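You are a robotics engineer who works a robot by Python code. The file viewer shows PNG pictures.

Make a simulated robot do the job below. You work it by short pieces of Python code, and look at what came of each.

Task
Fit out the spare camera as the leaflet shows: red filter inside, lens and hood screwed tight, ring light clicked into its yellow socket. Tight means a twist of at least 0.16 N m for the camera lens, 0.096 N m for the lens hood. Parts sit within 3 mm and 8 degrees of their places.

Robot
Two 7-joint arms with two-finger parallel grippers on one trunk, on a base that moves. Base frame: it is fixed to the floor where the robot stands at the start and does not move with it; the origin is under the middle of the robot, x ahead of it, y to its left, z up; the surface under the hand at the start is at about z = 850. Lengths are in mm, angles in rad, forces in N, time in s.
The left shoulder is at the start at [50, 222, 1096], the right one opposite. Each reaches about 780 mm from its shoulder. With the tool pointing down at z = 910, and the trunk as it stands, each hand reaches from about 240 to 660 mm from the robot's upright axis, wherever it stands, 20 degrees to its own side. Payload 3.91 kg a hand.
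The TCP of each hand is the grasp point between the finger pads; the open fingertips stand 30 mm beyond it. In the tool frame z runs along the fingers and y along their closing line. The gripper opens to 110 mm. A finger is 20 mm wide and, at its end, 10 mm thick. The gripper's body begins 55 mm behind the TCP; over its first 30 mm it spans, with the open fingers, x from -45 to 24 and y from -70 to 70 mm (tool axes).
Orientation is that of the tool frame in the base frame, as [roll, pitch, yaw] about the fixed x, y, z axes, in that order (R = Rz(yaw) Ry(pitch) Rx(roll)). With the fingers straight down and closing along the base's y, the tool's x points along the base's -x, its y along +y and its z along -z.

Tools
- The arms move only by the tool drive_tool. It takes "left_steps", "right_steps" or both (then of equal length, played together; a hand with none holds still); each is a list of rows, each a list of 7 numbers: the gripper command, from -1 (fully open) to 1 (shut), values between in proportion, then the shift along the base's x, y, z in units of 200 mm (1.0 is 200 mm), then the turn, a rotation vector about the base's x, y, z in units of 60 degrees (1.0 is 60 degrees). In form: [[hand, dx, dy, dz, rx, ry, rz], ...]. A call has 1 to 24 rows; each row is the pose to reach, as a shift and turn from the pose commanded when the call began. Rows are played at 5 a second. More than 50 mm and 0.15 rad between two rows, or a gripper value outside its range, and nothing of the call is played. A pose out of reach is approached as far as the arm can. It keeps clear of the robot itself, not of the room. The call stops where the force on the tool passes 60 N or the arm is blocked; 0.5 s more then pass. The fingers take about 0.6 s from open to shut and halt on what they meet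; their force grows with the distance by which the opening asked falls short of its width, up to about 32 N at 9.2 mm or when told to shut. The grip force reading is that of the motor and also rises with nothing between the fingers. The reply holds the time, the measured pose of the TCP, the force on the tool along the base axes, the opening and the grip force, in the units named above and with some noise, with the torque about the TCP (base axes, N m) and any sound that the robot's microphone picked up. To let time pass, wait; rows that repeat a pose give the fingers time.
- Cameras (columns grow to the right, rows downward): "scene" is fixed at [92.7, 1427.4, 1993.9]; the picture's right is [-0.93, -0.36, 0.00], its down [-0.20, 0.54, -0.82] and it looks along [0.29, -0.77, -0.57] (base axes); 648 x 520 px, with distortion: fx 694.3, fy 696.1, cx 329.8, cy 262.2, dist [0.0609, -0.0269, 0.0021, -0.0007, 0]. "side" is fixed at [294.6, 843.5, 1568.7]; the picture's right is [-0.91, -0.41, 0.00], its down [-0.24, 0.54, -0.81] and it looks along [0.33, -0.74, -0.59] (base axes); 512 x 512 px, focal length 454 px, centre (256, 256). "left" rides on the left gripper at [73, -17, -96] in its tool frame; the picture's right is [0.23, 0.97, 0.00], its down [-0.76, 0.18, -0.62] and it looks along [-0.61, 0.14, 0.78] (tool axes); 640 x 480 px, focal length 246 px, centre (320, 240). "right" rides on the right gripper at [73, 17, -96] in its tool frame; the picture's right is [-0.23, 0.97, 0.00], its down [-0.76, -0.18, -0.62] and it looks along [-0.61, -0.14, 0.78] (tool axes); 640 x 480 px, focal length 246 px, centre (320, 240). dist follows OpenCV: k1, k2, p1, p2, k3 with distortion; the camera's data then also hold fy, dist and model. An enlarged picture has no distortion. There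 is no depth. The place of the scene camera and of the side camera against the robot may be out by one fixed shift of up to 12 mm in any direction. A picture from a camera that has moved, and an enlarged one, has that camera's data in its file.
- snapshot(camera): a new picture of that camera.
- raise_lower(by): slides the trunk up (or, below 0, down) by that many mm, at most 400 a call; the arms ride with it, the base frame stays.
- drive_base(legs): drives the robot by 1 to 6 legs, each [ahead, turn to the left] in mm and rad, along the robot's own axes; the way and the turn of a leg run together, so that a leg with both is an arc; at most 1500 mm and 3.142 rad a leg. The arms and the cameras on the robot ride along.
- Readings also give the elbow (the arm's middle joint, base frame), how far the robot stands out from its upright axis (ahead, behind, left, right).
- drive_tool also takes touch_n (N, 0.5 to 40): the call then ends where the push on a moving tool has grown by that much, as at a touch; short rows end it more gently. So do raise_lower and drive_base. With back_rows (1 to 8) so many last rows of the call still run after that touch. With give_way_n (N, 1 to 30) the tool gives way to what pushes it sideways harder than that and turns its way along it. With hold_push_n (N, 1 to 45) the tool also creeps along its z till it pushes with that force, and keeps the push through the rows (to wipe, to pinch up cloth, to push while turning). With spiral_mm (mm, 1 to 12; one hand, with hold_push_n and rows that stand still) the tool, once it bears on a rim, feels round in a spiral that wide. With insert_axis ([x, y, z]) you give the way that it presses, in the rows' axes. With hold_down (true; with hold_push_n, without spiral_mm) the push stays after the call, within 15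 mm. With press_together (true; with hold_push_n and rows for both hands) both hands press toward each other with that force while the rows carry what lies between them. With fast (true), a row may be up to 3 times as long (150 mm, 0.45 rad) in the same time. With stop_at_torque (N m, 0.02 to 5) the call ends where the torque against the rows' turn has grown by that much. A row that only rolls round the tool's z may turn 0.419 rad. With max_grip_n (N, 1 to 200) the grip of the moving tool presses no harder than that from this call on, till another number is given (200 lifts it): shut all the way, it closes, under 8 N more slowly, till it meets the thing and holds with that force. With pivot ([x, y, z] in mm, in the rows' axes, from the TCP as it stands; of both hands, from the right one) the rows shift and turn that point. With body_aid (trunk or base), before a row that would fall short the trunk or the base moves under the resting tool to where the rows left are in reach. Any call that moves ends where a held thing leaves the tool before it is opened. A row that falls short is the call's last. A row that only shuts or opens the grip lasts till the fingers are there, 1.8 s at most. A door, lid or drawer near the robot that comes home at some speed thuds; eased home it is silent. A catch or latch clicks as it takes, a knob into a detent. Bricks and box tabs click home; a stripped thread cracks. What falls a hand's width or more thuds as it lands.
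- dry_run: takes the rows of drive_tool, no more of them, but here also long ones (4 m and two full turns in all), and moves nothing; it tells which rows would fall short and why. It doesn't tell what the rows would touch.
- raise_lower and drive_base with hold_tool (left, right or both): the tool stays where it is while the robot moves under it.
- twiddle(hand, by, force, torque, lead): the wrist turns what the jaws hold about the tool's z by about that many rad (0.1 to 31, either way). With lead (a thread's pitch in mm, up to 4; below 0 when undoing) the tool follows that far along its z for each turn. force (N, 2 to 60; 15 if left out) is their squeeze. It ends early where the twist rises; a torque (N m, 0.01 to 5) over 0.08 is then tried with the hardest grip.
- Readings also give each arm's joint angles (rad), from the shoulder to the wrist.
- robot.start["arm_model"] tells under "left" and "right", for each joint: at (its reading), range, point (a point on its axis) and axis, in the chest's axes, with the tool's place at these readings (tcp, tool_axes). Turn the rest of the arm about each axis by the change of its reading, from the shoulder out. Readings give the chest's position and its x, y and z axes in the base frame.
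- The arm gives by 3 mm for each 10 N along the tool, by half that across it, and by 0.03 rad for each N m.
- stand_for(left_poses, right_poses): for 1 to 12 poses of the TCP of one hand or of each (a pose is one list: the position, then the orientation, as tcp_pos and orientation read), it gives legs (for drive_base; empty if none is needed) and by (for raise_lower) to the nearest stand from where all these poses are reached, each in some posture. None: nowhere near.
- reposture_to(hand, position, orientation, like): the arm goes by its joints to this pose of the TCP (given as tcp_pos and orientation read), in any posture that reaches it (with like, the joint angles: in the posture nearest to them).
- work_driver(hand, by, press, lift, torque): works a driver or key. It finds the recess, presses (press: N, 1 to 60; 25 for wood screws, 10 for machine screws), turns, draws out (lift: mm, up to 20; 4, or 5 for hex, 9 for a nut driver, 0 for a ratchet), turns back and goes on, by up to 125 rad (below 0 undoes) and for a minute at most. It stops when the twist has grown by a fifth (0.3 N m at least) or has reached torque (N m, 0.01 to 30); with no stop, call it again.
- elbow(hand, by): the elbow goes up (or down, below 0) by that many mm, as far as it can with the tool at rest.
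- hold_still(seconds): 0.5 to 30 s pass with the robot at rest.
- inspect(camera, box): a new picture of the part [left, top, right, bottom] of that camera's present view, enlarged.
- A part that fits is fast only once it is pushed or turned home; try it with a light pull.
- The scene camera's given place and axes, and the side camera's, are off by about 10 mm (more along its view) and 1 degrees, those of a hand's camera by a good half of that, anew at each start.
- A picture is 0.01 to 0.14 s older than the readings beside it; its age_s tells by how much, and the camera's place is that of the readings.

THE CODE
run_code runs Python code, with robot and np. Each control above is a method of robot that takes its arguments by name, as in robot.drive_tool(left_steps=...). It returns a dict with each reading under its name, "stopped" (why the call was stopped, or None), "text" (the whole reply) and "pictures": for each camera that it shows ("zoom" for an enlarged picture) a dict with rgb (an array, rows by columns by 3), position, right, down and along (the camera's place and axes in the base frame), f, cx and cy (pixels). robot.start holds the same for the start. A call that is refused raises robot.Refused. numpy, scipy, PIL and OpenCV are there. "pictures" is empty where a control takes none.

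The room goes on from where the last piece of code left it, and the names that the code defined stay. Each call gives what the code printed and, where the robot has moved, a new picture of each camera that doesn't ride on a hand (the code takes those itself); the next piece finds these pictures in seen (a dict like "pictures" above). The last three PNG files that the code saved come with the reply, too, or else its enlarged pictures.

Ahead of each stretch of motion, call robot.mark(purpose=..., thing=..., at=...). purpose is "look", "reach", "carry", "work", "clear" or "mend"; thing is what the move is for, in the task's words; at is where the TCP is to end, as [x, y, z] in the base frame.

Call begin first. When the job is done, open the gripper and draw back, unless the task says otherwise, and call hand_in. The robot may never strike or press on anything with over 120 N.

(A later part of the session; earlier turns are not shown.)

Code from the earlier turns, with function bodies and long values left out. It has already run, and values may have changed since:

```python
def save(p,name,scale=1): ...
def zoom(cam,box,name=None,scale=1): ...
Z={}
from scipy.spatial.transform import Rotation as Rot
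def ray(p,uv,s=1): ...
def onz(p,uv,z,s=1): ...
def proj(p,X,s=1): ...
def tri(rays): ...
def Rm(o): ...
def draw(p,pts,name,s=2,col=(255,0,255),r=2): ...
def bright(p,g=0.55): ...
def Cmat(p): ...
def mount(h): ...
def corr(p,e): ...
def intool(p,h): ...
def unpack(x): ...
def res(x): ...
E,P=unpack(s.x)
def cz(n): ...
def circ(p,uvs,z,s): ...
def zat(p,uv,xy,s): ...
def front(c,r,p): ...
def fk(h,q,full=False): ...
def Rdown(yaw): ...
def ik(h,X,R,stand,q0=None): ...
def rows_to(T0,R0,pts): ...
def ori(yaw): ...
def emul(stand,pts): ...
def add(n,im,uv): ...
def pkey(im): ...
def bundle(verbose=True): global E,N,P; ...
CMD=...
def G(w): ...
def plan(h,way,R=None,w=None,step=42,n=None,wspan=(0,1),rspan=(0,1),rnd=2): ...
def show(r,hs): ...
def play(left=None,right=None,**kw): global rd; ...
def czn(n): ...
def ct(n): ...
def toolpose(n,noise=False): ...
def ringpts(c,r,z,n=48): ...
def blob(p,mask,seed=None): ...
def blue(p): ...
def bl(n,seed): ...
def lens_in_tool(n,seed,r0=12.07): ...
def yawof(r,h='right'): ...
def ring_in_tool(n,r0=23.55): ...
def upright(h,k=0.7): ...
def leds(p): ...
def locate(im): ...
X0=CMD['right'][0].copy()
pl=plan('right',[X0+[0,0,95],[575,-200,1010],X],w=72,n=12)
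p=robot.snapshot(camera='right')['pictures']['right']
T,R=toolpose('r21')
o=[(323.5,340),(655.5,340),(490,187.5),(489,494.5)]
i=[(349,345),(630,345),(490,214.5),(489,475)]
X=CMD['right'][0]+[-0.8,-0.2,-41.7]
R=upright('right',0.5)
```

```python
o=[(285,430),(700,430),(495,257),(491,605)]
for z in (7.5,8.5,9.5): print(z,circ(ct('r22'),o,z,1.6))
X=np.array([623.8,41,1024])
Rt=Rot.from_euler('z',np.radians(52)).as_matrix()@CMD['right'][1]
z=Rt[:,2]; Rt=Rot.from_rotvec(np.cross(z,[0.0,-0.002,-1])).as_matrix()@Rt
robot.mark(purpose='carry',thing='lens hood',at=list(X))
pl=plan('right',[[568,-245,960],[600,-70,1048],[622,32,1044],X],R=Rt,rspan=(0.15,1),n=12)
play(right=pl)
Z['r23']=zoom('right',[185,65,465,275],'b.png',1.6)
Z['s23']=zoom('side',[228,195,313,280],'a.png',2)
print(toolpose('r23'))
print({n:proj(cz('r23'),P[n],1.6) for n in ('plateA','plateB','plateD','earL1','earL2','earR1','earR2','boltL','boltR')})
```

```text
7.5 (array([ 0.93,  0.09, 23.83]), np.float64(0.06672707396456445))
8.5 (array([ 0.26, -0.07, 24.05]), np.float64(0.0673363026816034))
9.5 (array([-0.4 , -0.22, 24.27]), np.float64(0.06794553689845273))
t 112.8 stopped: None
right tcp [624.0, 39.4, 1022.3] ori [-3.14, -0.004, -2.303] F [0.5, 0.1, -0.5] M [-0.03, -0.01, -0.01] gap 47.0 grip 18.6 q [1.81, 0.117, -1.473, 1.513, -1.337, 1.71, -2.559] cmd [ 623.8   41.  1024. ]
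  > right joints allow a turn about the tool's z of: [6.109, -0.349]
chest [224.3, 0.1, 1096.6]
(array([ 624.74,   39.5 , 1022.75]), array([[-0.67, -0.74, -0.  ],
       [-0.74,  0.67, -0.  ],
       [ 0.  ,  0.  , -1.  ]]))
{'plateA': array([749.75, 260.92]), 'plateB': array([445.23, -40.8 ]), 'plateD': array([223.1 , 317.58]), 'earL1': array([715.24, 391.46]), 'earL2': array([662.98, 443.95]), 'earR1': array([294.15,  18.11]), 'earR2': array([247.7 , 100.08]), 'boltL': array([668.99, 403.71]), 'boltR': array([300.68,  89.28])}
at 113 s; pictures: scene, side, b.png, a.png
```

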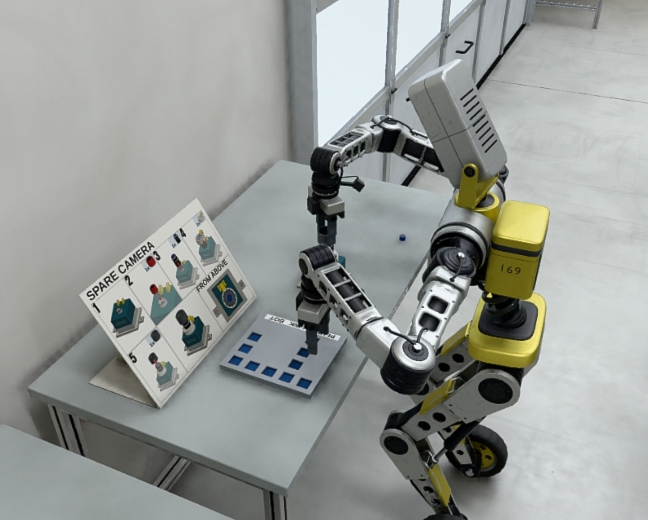

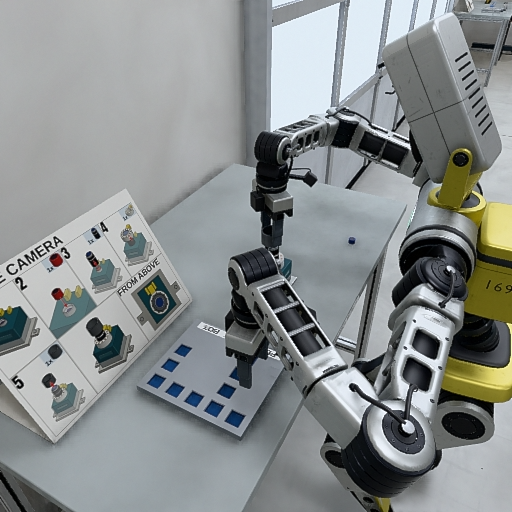

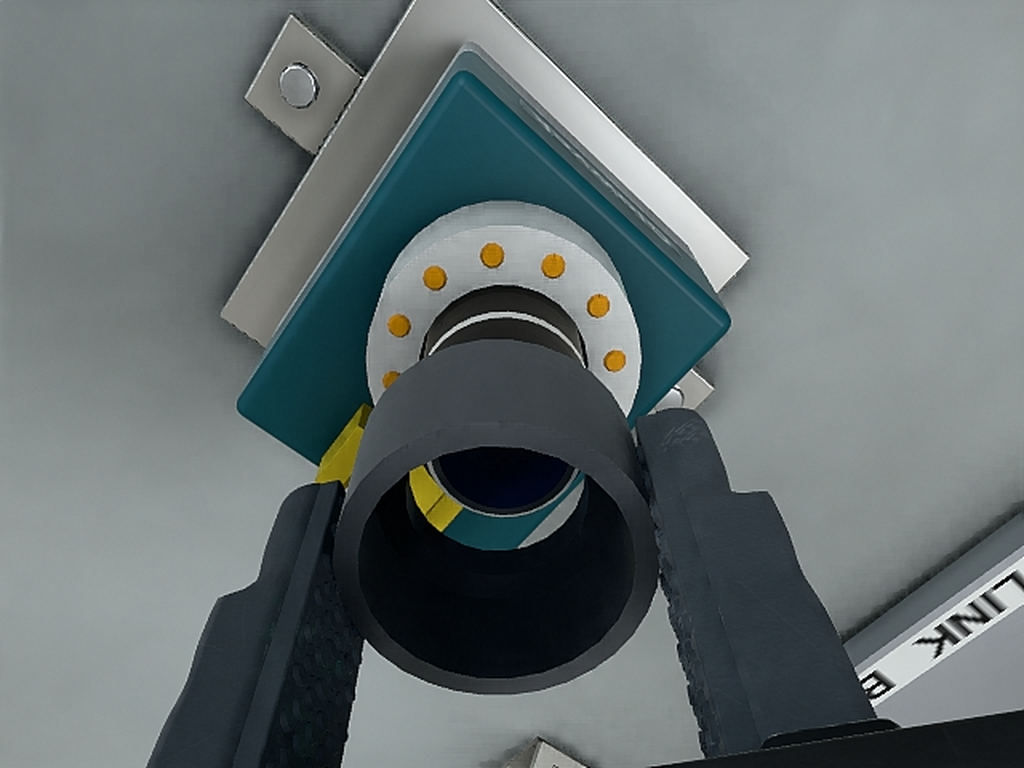

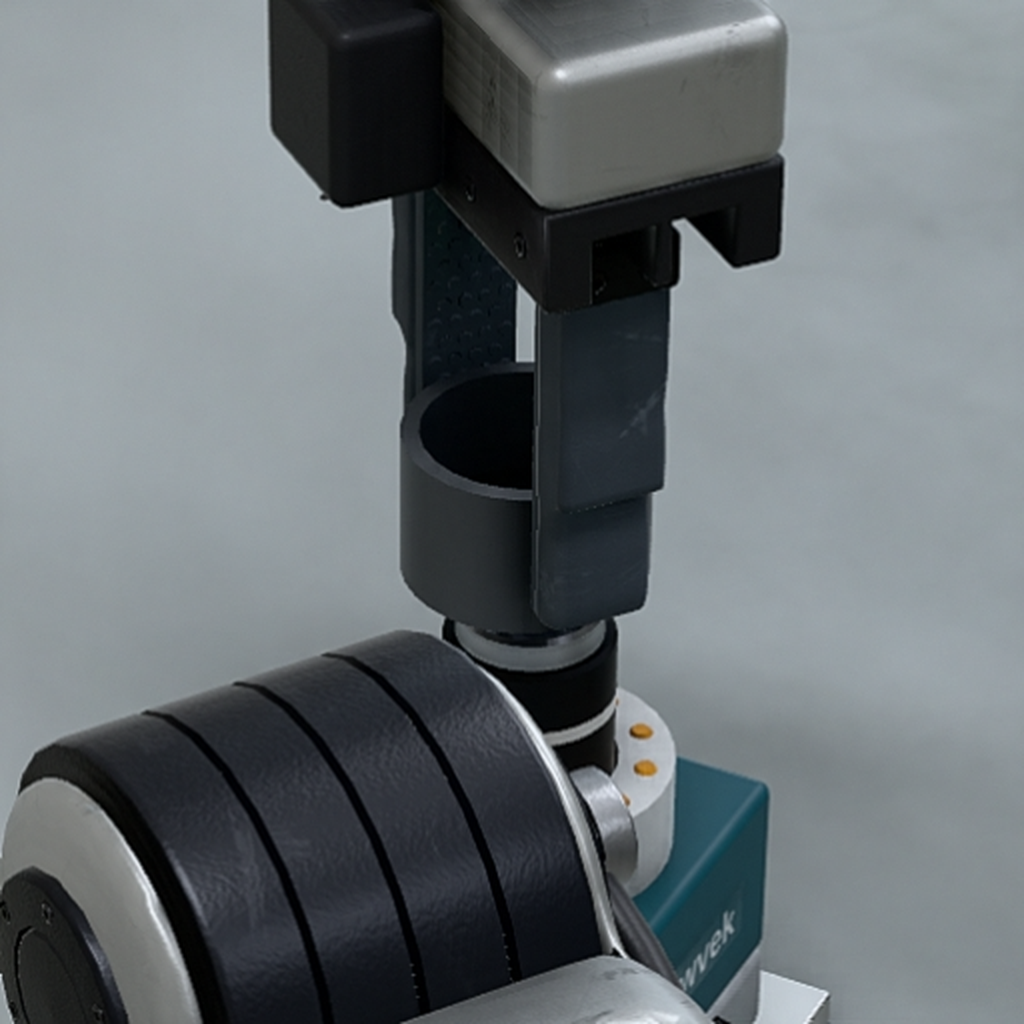

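```python
for n,uv in dict(plateA=(748.5,258),plateD=(220.5,315),earL1=(713.5,388),earR1=(291,15),earR2=(245,97),boltR=(297.5,86.5)).items(): add(n,'r23',uv)
T,R=locate('r23')
c,e=circ(ct('r23'),[(333,557),(660,557),(498,421),(495,694.5)],8.3,1.6); print(c)
print('tool',T,R[:,2]*1000,'hood bottom',T+R@[c[0],c[1],37.5])
print('lens',circ(czn('r23'),[(440,462),(460,494),(503,508),(546,493),(568,461)],975.5,1.6))
for z in (939,940,941): print('ring',z,circ(czn('r23'),[(399,326),(434.5,278),(492,255.5),(553.5,266),(598.5,306),(615,361)],z,1.6))
hc=T+R@[c[0],c[1],8.3]
draw(bright(cz('s23')),ringpts(hc,24,hc[2])+ringpts(hc,24,hc[2]-29)+ringpts([623.3,40.2],17,967),'a.png',2,(255,0,0),1)
```

```text
resid 0.7019917049823714
[ 0.47 -0.04 24.03]
tool [ 624.93   40.22 1022.9 ] [   -2.09    -1.32 -1000.  ] hood bottom [624.57  39.79 985.4 ]
lens (array([623.64,  40.63,  11.92]), np.float64(0.12848478473409486))
ring 939 (array([623.33,  40.57,  23.7 ]), np.float64(0.043320235698189435))
ring 940 (array([623.  ,  40.34,  23.57]), np.float64(0.043087465755629495))
ring 941 (array([622.68,  40.1 ,  23.45]), np.float64(0.042854695712982505))
at 113 s; pictures: a.png
```

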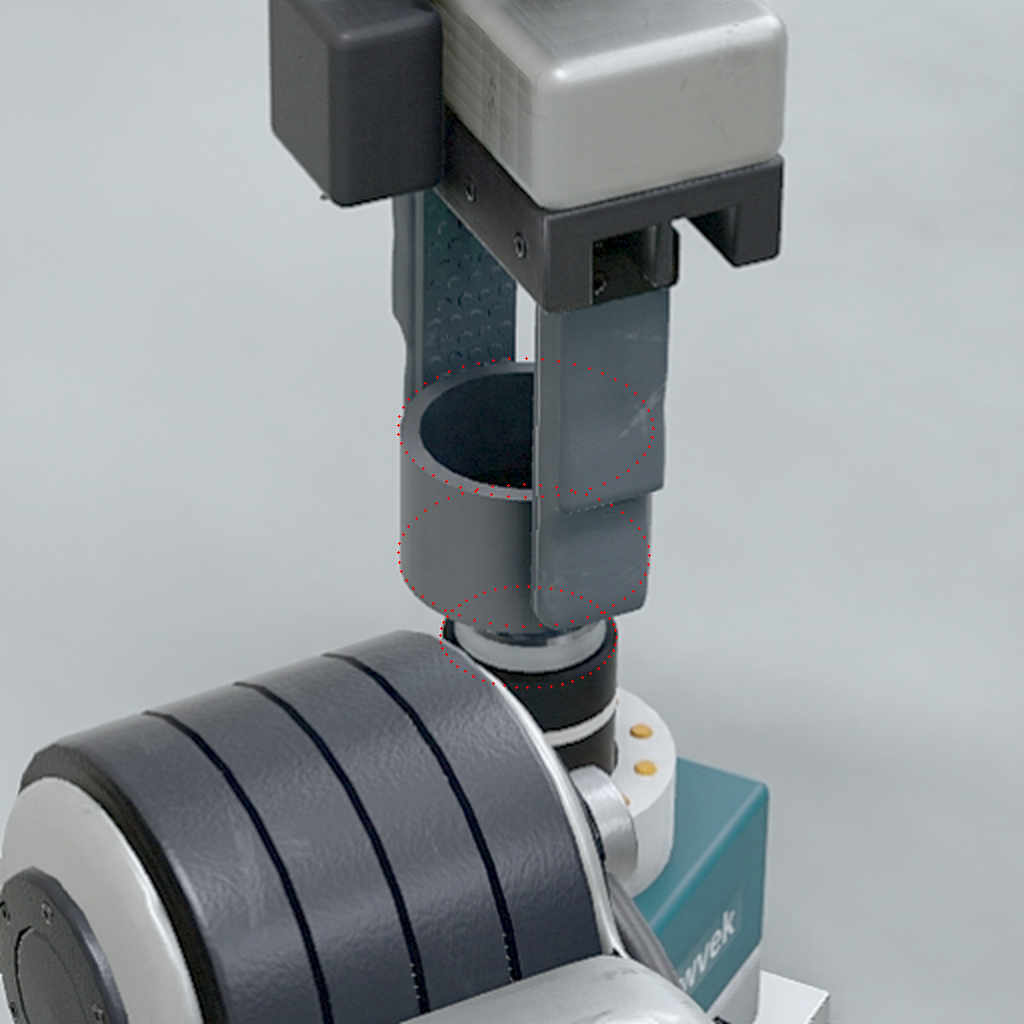

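```python
X0=CMD['right'][0]+[-1.15,0.45,0]; R=CMD['right'][1]
robot.mark(purpose='carry',thing='lens hood',at=list(X0+[0,0,-14]))
play(right=[(1.0,X0+[0,0,-dz],R) for dz in (4,8,10,12,14,16,18,19.5)],touch_n=4)
Z['r24']=zoom('right',[185,65,465,275],'b.png',1.6)
Z['s24']=zoom('side',[228,195,313,280],'a.png',2)
print(toolpose('r24'))
```

```text
t 114.6 stopped: stopped in row 7 (right hand): the force on the tool changed by as much as was asked; the commanded pose now lies on the row's line, as far along as the tool got
right tcp [623.4, 40.8, 1010.4] ori [3.141, -0.002, -2.303] F [-0.3, 1.5, -0.4] M [0.0, -0.02, -0.07] gap 46.4 grip 18.9 q [1.789, 0.12, -1.485, 1.534, -1.354, 1.689, -2.543] cmd [ 622.65   41.45 1004.5 ]
  > right joints allow a turn about the tool's z of: [6.109, -0.349]
  > stopped in row 7 (right hand): the force on the tool changed by as much as was asked; the commanded pose now lies on the row's line, as far along as the tool got
chest [224.5, 0.1, 1096.5]
(array([ 622.93,   41.13, 1009.15]), array([[-0.67, -0.74, -0.  ],
       [-0.74,  0.67, -0.  ],
       [ 0.  , -0.  , -1.  ]]))
at 115 s; pictures: scene, side, b.png, a.png
```

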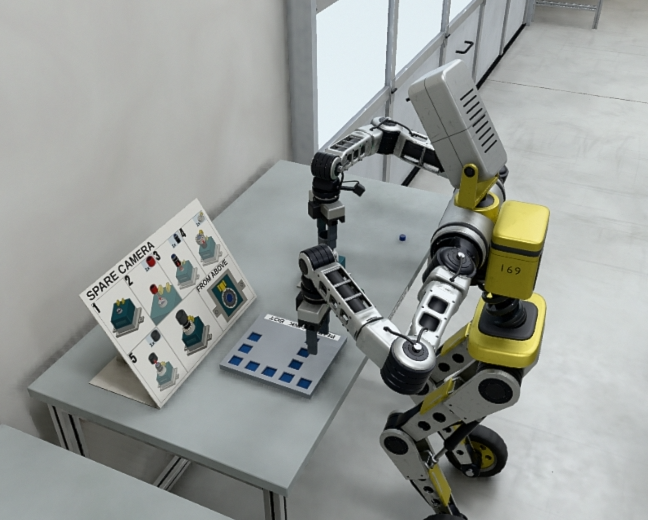

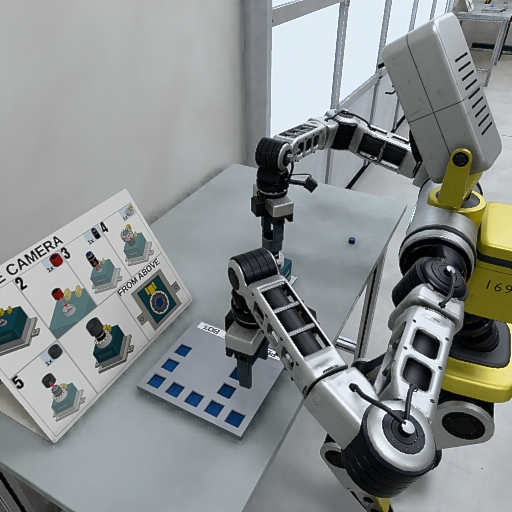

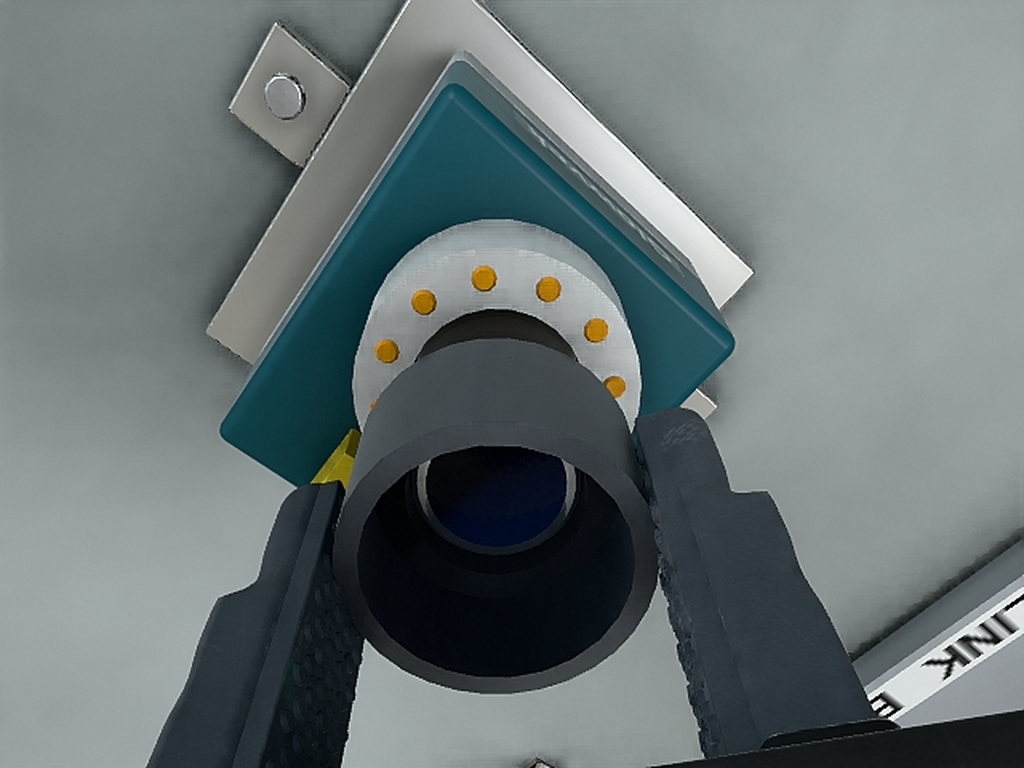

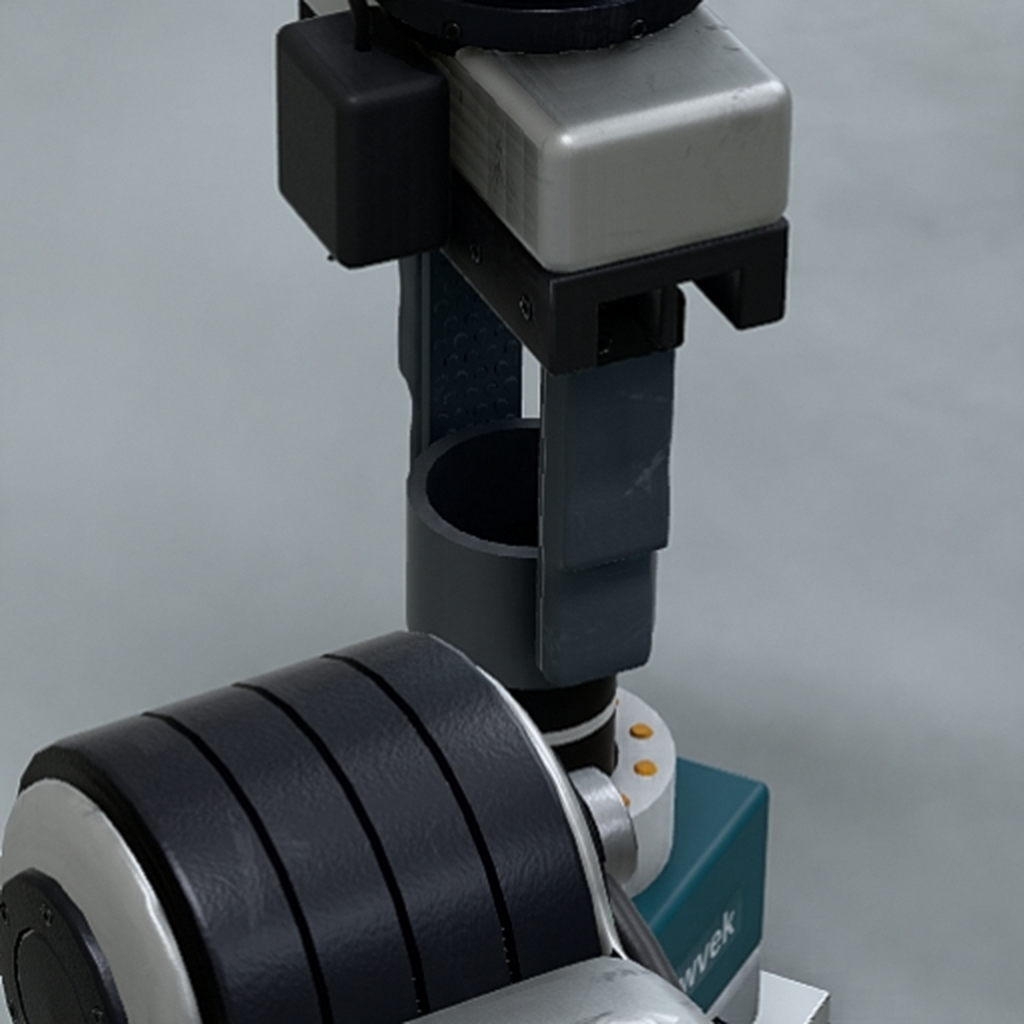

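```python
robot.mark(purpose='work',thing='lens hood',at=[623.3,40.6,1008.8])
angs=np.r_[0.12,np.linspace(0.35,5.4,19)]
rows=[[1,0,0,0,0,0,float(-a/np.radians(60))] for a in angs]
print(robot.dry_run(right_steps=rows)['text'])
rd=robot.drive_tool(right_steps=rows,hold_push_n=4,stop_at_torque=0.12,max_grip_n=11); show(rd,['right'])
Z['r25']=zoom('right',[185,65,465,275],'b.png',1.6)
Z['s25']=zoom('side',[228,195,313,280],'a.png',2)
print(toolpose('r25'))
```

```text
every row is in reach
t 119.1 stopped: None
right tcp [621.9, 41.0, 1009.3] ori [3.137, -0.005, -1.419] F [1.3, -2.5, 4.0] M [-0.01, 0.03, 0.03] gap 46.6 grip 10.1 q [2.176, 0.059, -1.948, 1.532, -0.93, 1.326, 2.69] cmd [ 622.65   41.45 1004.5 ]
  > right joints allow a turn about the tool's z of: [0.698, -5.76]
chest [224.5, -0.1, 1096.5]
(array([ 622.51,   42.04, 1009.7 ]), array([[ 0.15, -0.99, -0.  ],
       [-0.99, -0.15, -0.  ],
       [ 0.  ,  0.01, -1.  ]]))
at 119 s; pictures: scene, side, b.png, a.png
```

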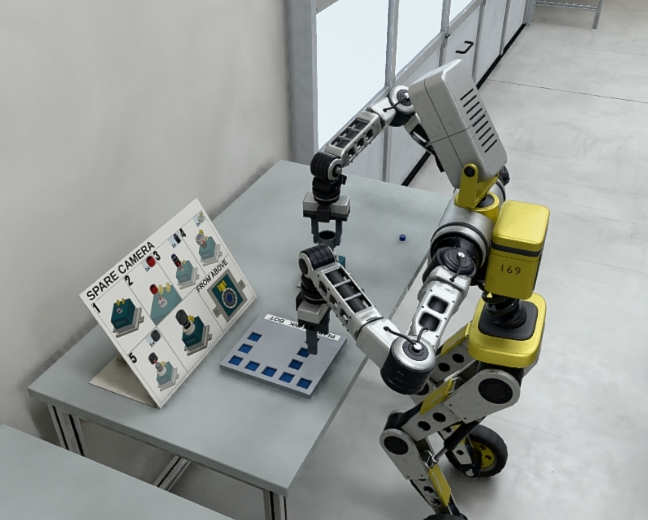

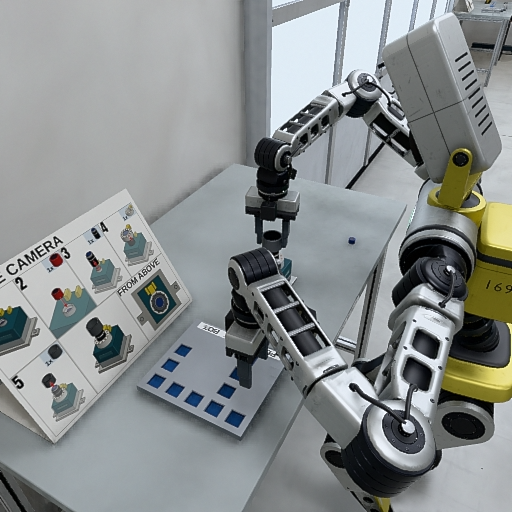

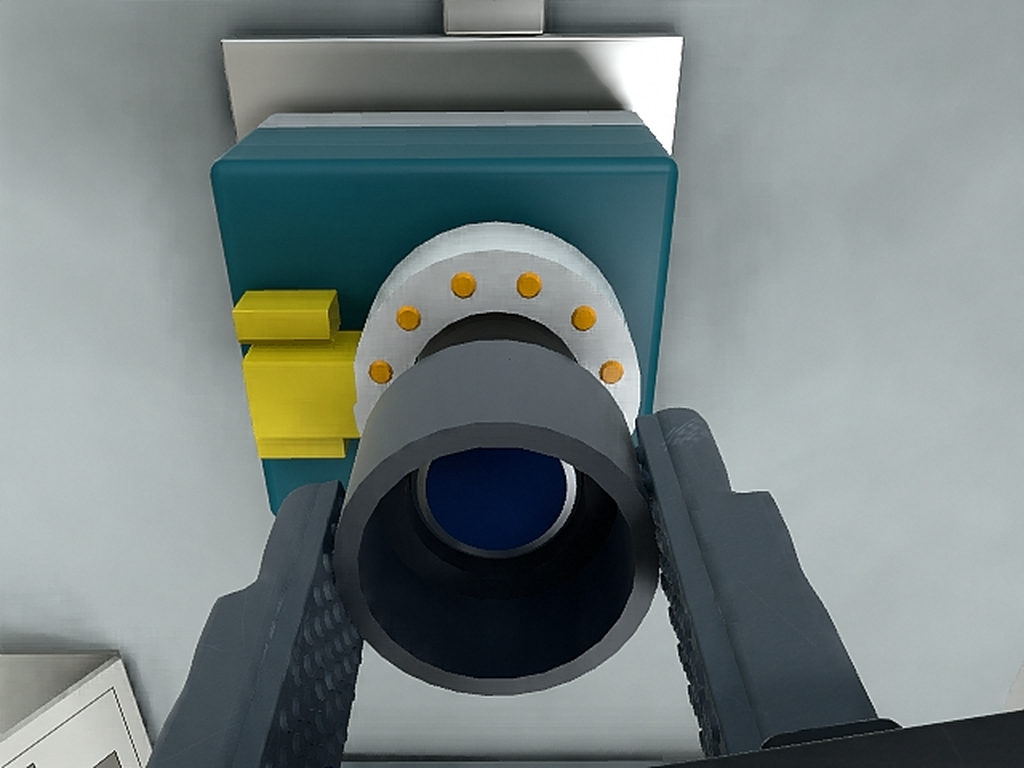

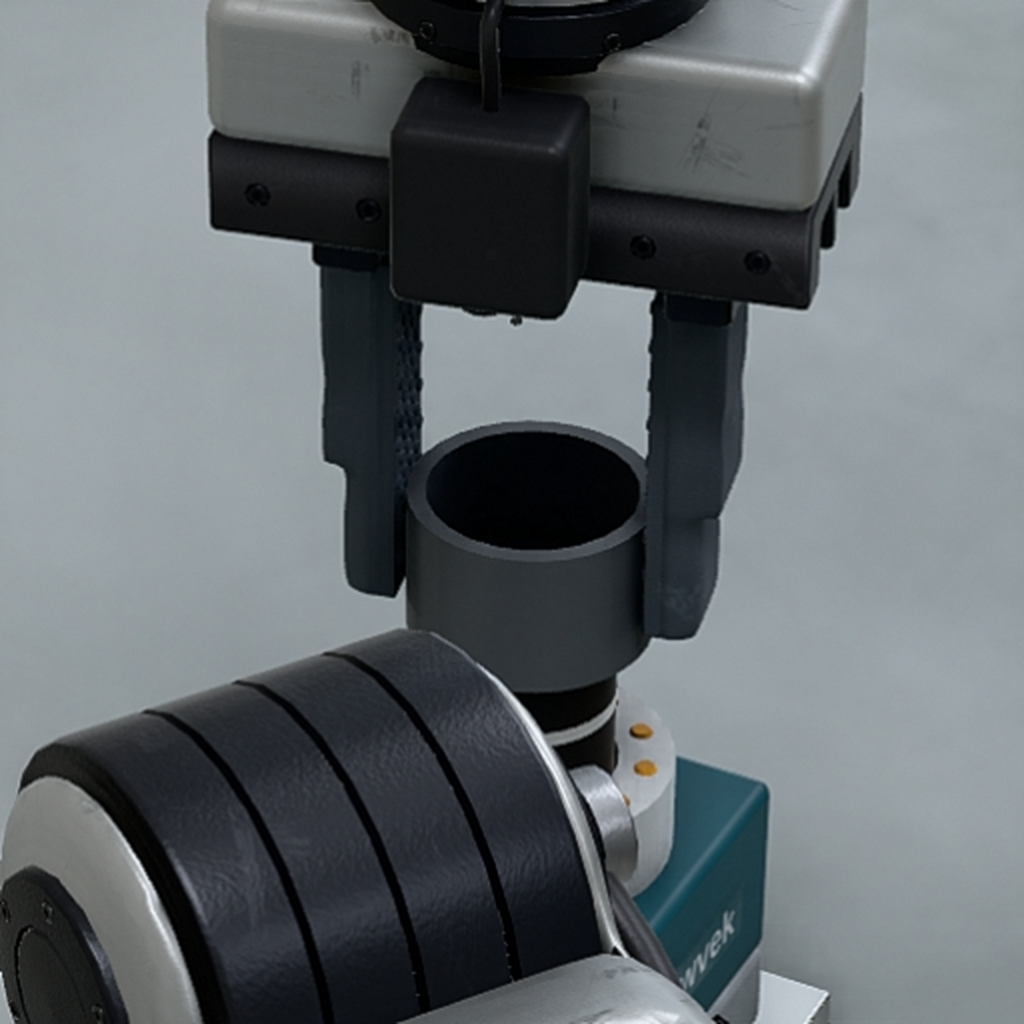

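```python
robot.mark(purpose='work',thing='lens hood',at=[623,40.6,1006.8])
rd=robot.twiddle(hand='right',by=26,force=11,torque=0.145,lead=0.75); show(rd,['right'])
Z['r26']=zoom('right',[160,40,480,280],'b.png',1.6)
Z['s26']=zoom('side',[228,195,313,280],'a.png',2)
print(toolpose('r26'))
```

```text
t 163.7 stopped: the twist at the wrist rose to the torque asked for
right tcp [622.9, 40.3, 1008.7] ori [-3.141, 0.012, 0.979] F [0.2, -0.2, -0.2] M [-0.03, -0.04, 0.0] gap 70.7 grip 0.1 q [1.885, 0.119, -1.607, 1.531, -1.253, 1.595, 0.428] cmd [ 622.65   41.45 1004.5 ]
  > left_mean force: [0.33, 0.07, 0.49]
  > right_mean force: [0.01, 0.05, -0.23]
  > fingers rolled: 13.317
  > strokes: 7
chest [224.4, 0.2, 1096.6]
(array([ 623.32,   40.93, 1007.63]), array([[ 0.56,  0.83, -0.01],
       [ 0.83, -0.56, -0.01],
       [-0.01,  0.  , -1.  ]]))
at 164 s; pictures: scene, side, b.png, a.png
```

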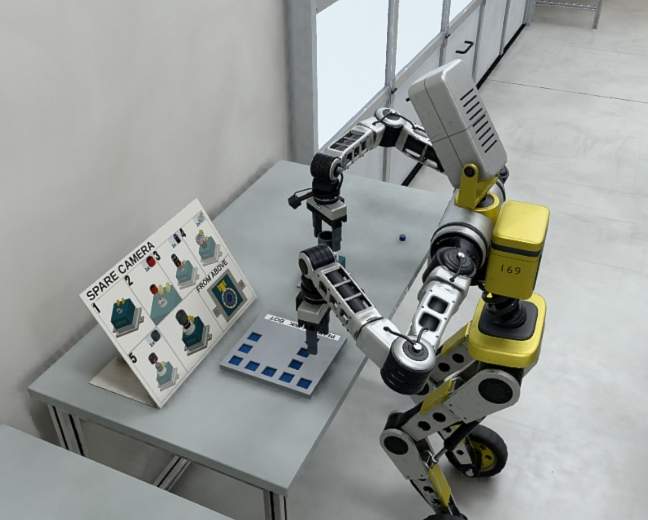

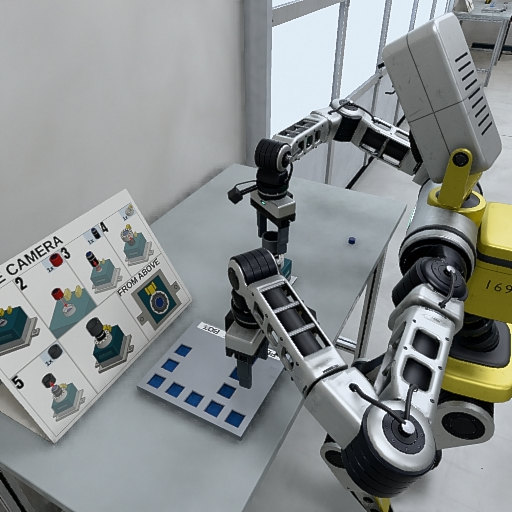

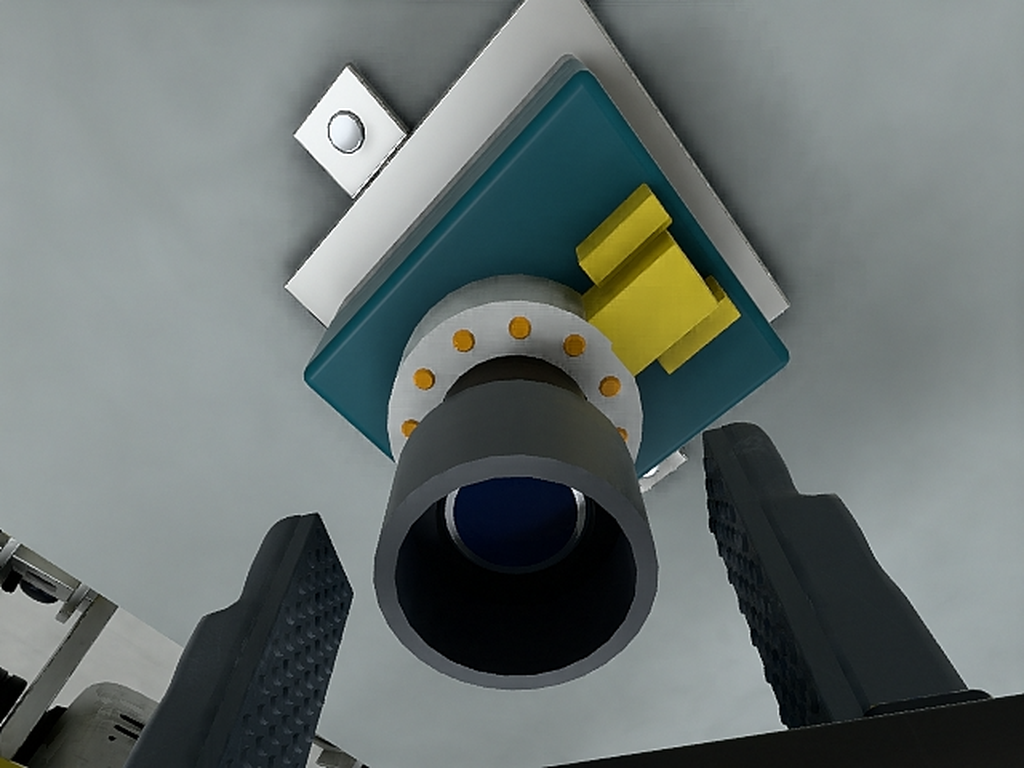

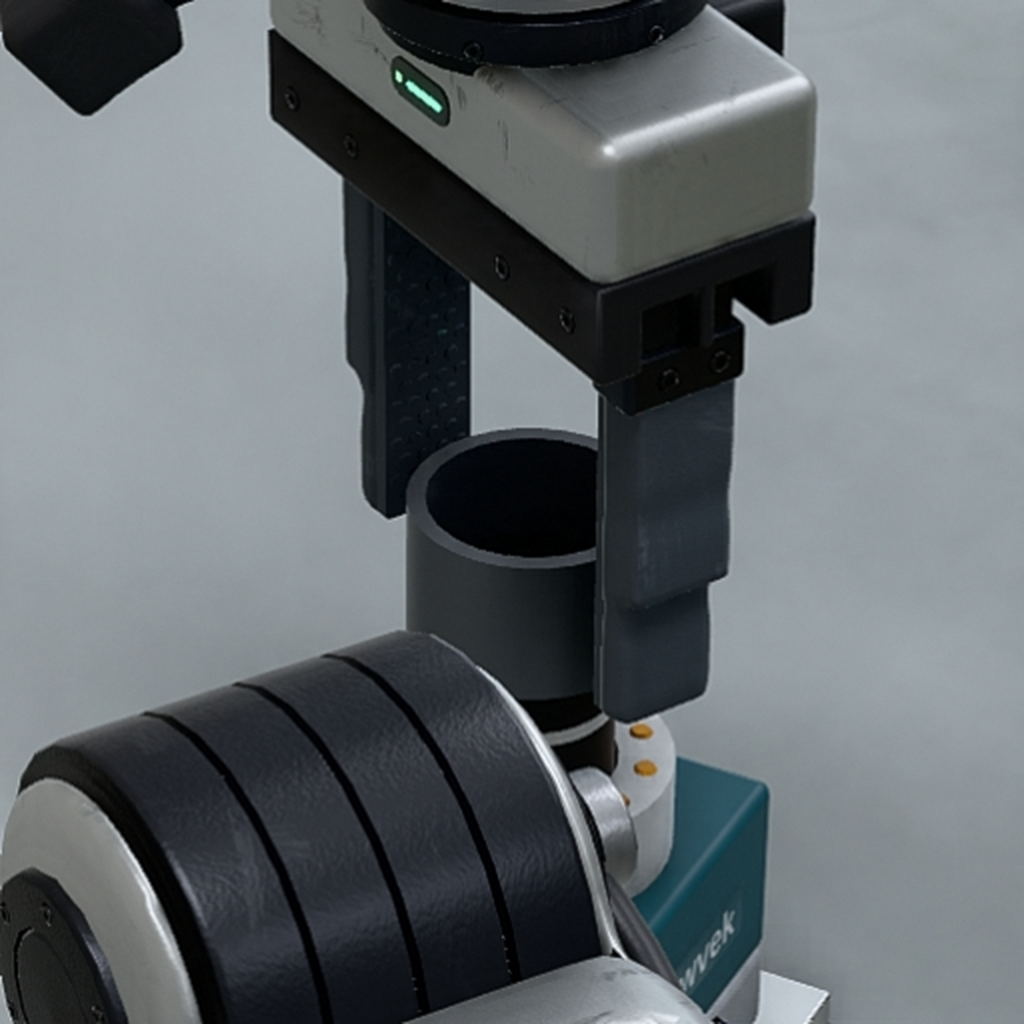

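```python
s=cz('s26'); c=[623.1,39.9]
print('hood bottom',zat(s,(530,699),front(c,24,s),2),'hood top',zat(s,(533,568),front(c,24,s),2))
print('lens shoulder',zat(cz('s23'),(530,671),front(c,14.5,s),2))
for n,uv in dict(plateA=(285,288),plateD=(789,304),earL1=(293,134),earL2=(348,65),boltL=(346,132)).items(): add(n,'r26',uv)
T,R=locate('r26'); p=czn('r26')
for z in (938.5,939.5,940.5): print('ring',z,circ(p,[(424,379.5),(463.5,341),(519.5,328),(574.5,345.5),(610,386)],z,1.6))
for z in (997,998,999): print('hood',z,circ(p,[(373.5,572),(658.5,572),(517,455),(515,689)],z,1.6))
CMD['right']=[np.array([623.,40.5,1008]),Rm(rd['right_orientation']),71.]
X=[600,-90,1110]
robot.mark(purpose='clear',thing='lens hood',at=X)
play(right=plan('right',[[623,40.5,1080],X],w=100))
Z['s27']=zoom('side',[228,215,313,300],'a.png',2)
p=robot.snapshot(camera='right')['pictures']['right']; save(p,'c.png',1.6)
```

```text
hood bottom [613.84  62.04 969.26] hood top [613.69  61.98 999.29]
lens shoulder [617.5   53.27 969.01]
resid 2.2428591174704122
ring 938.5 (array([622.64,  39.88,  23.77]), np.float64(0.014504968127521778))
ring 939.5 (array([622.97,  40.19,  23.63]), np.float64(0.014419935593220856))
ring 940.5 (array([623.3 ,  40.51,  23.49]), np.float64(0.014334903018621503))
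hood 997 (array([621.66,  39.01,  24.51]), np.float64(0.06664720697506965))
hood 998 (array([622.17,  39.5 ,  24.29]), np.float64(0.06605257439324319))
hood 999 (array([622.68,  39.98,  24.07]), np.float64(0.06545794209105082))
t 165.4 stopped: None
right tcp [598.6, -90.4, 1111.1] ori [3.138, 0.015, 0.977] F [0.8, 0.1, -0.4] M [0.0, 0.02, -0.04] gap 99.8 grip 0.1 q [2.103, 0.52, -1.532, 1.747, -1.052, 1.789, 0.311] cmd [ 600.  -90. 1110.]
  > right joints allow a turn about the tool's z of: [3.316, -3.316]
chest [225.9, -0.2, 1094.9]
at 165 s; pictures: scene, side, a.png, c.png
```

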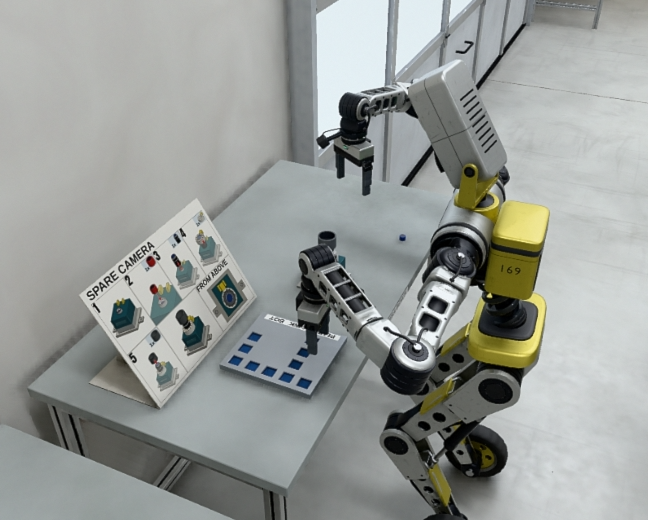

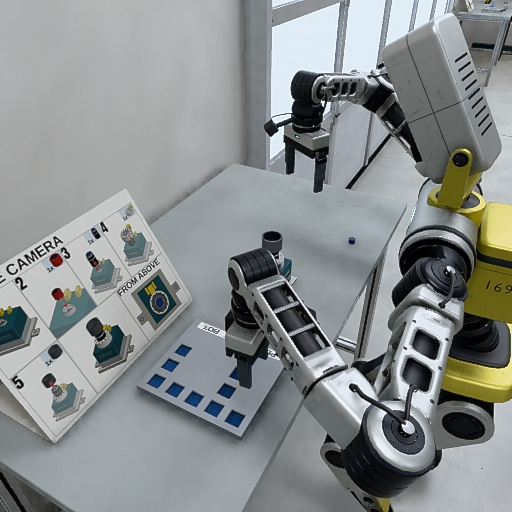

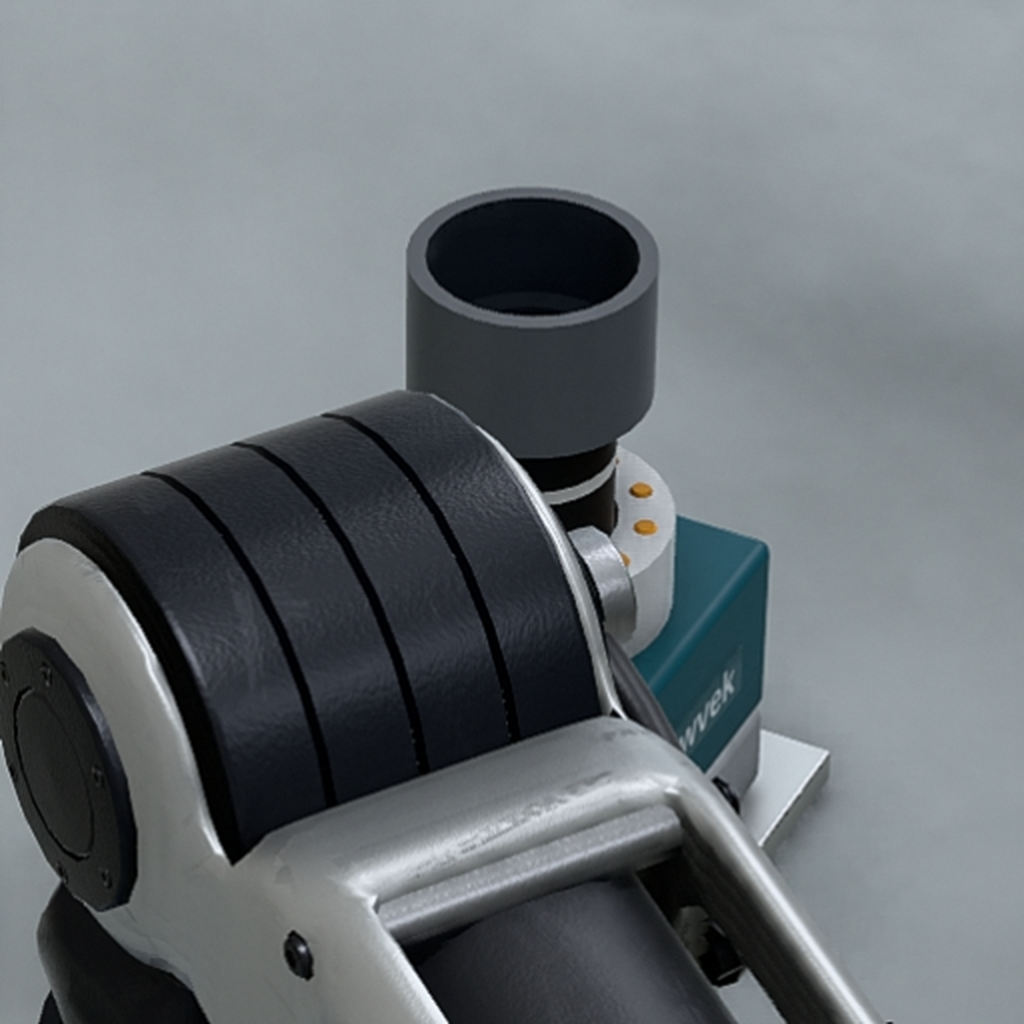

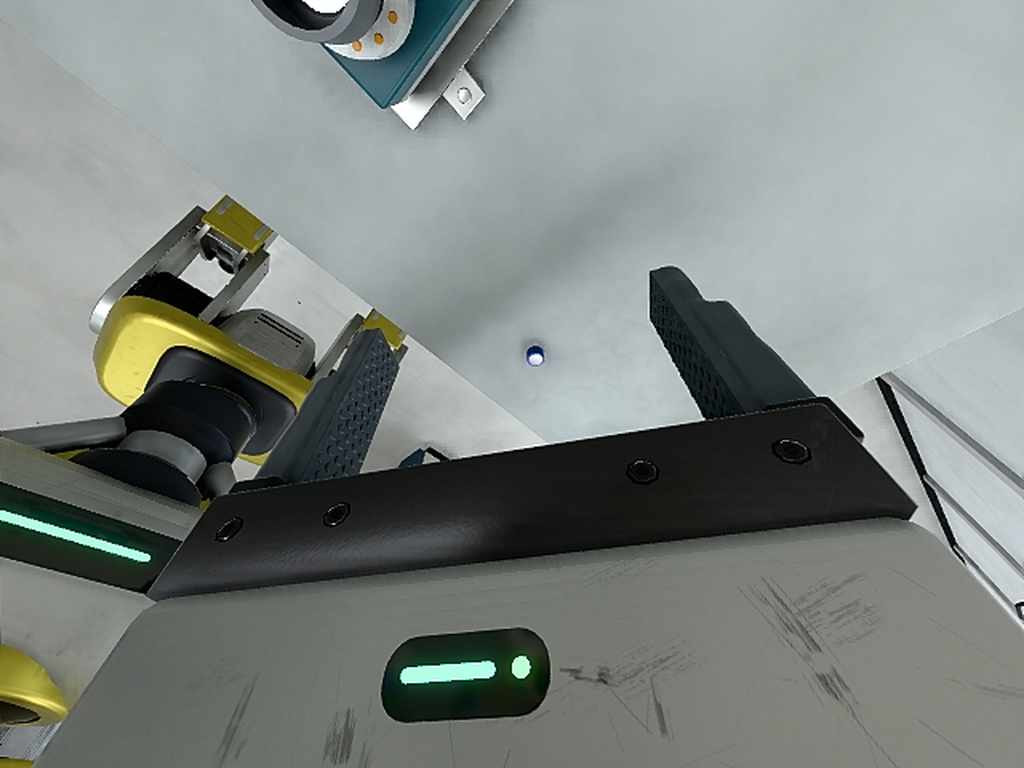

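Request:
hand_in()

```text
Handed in.
```

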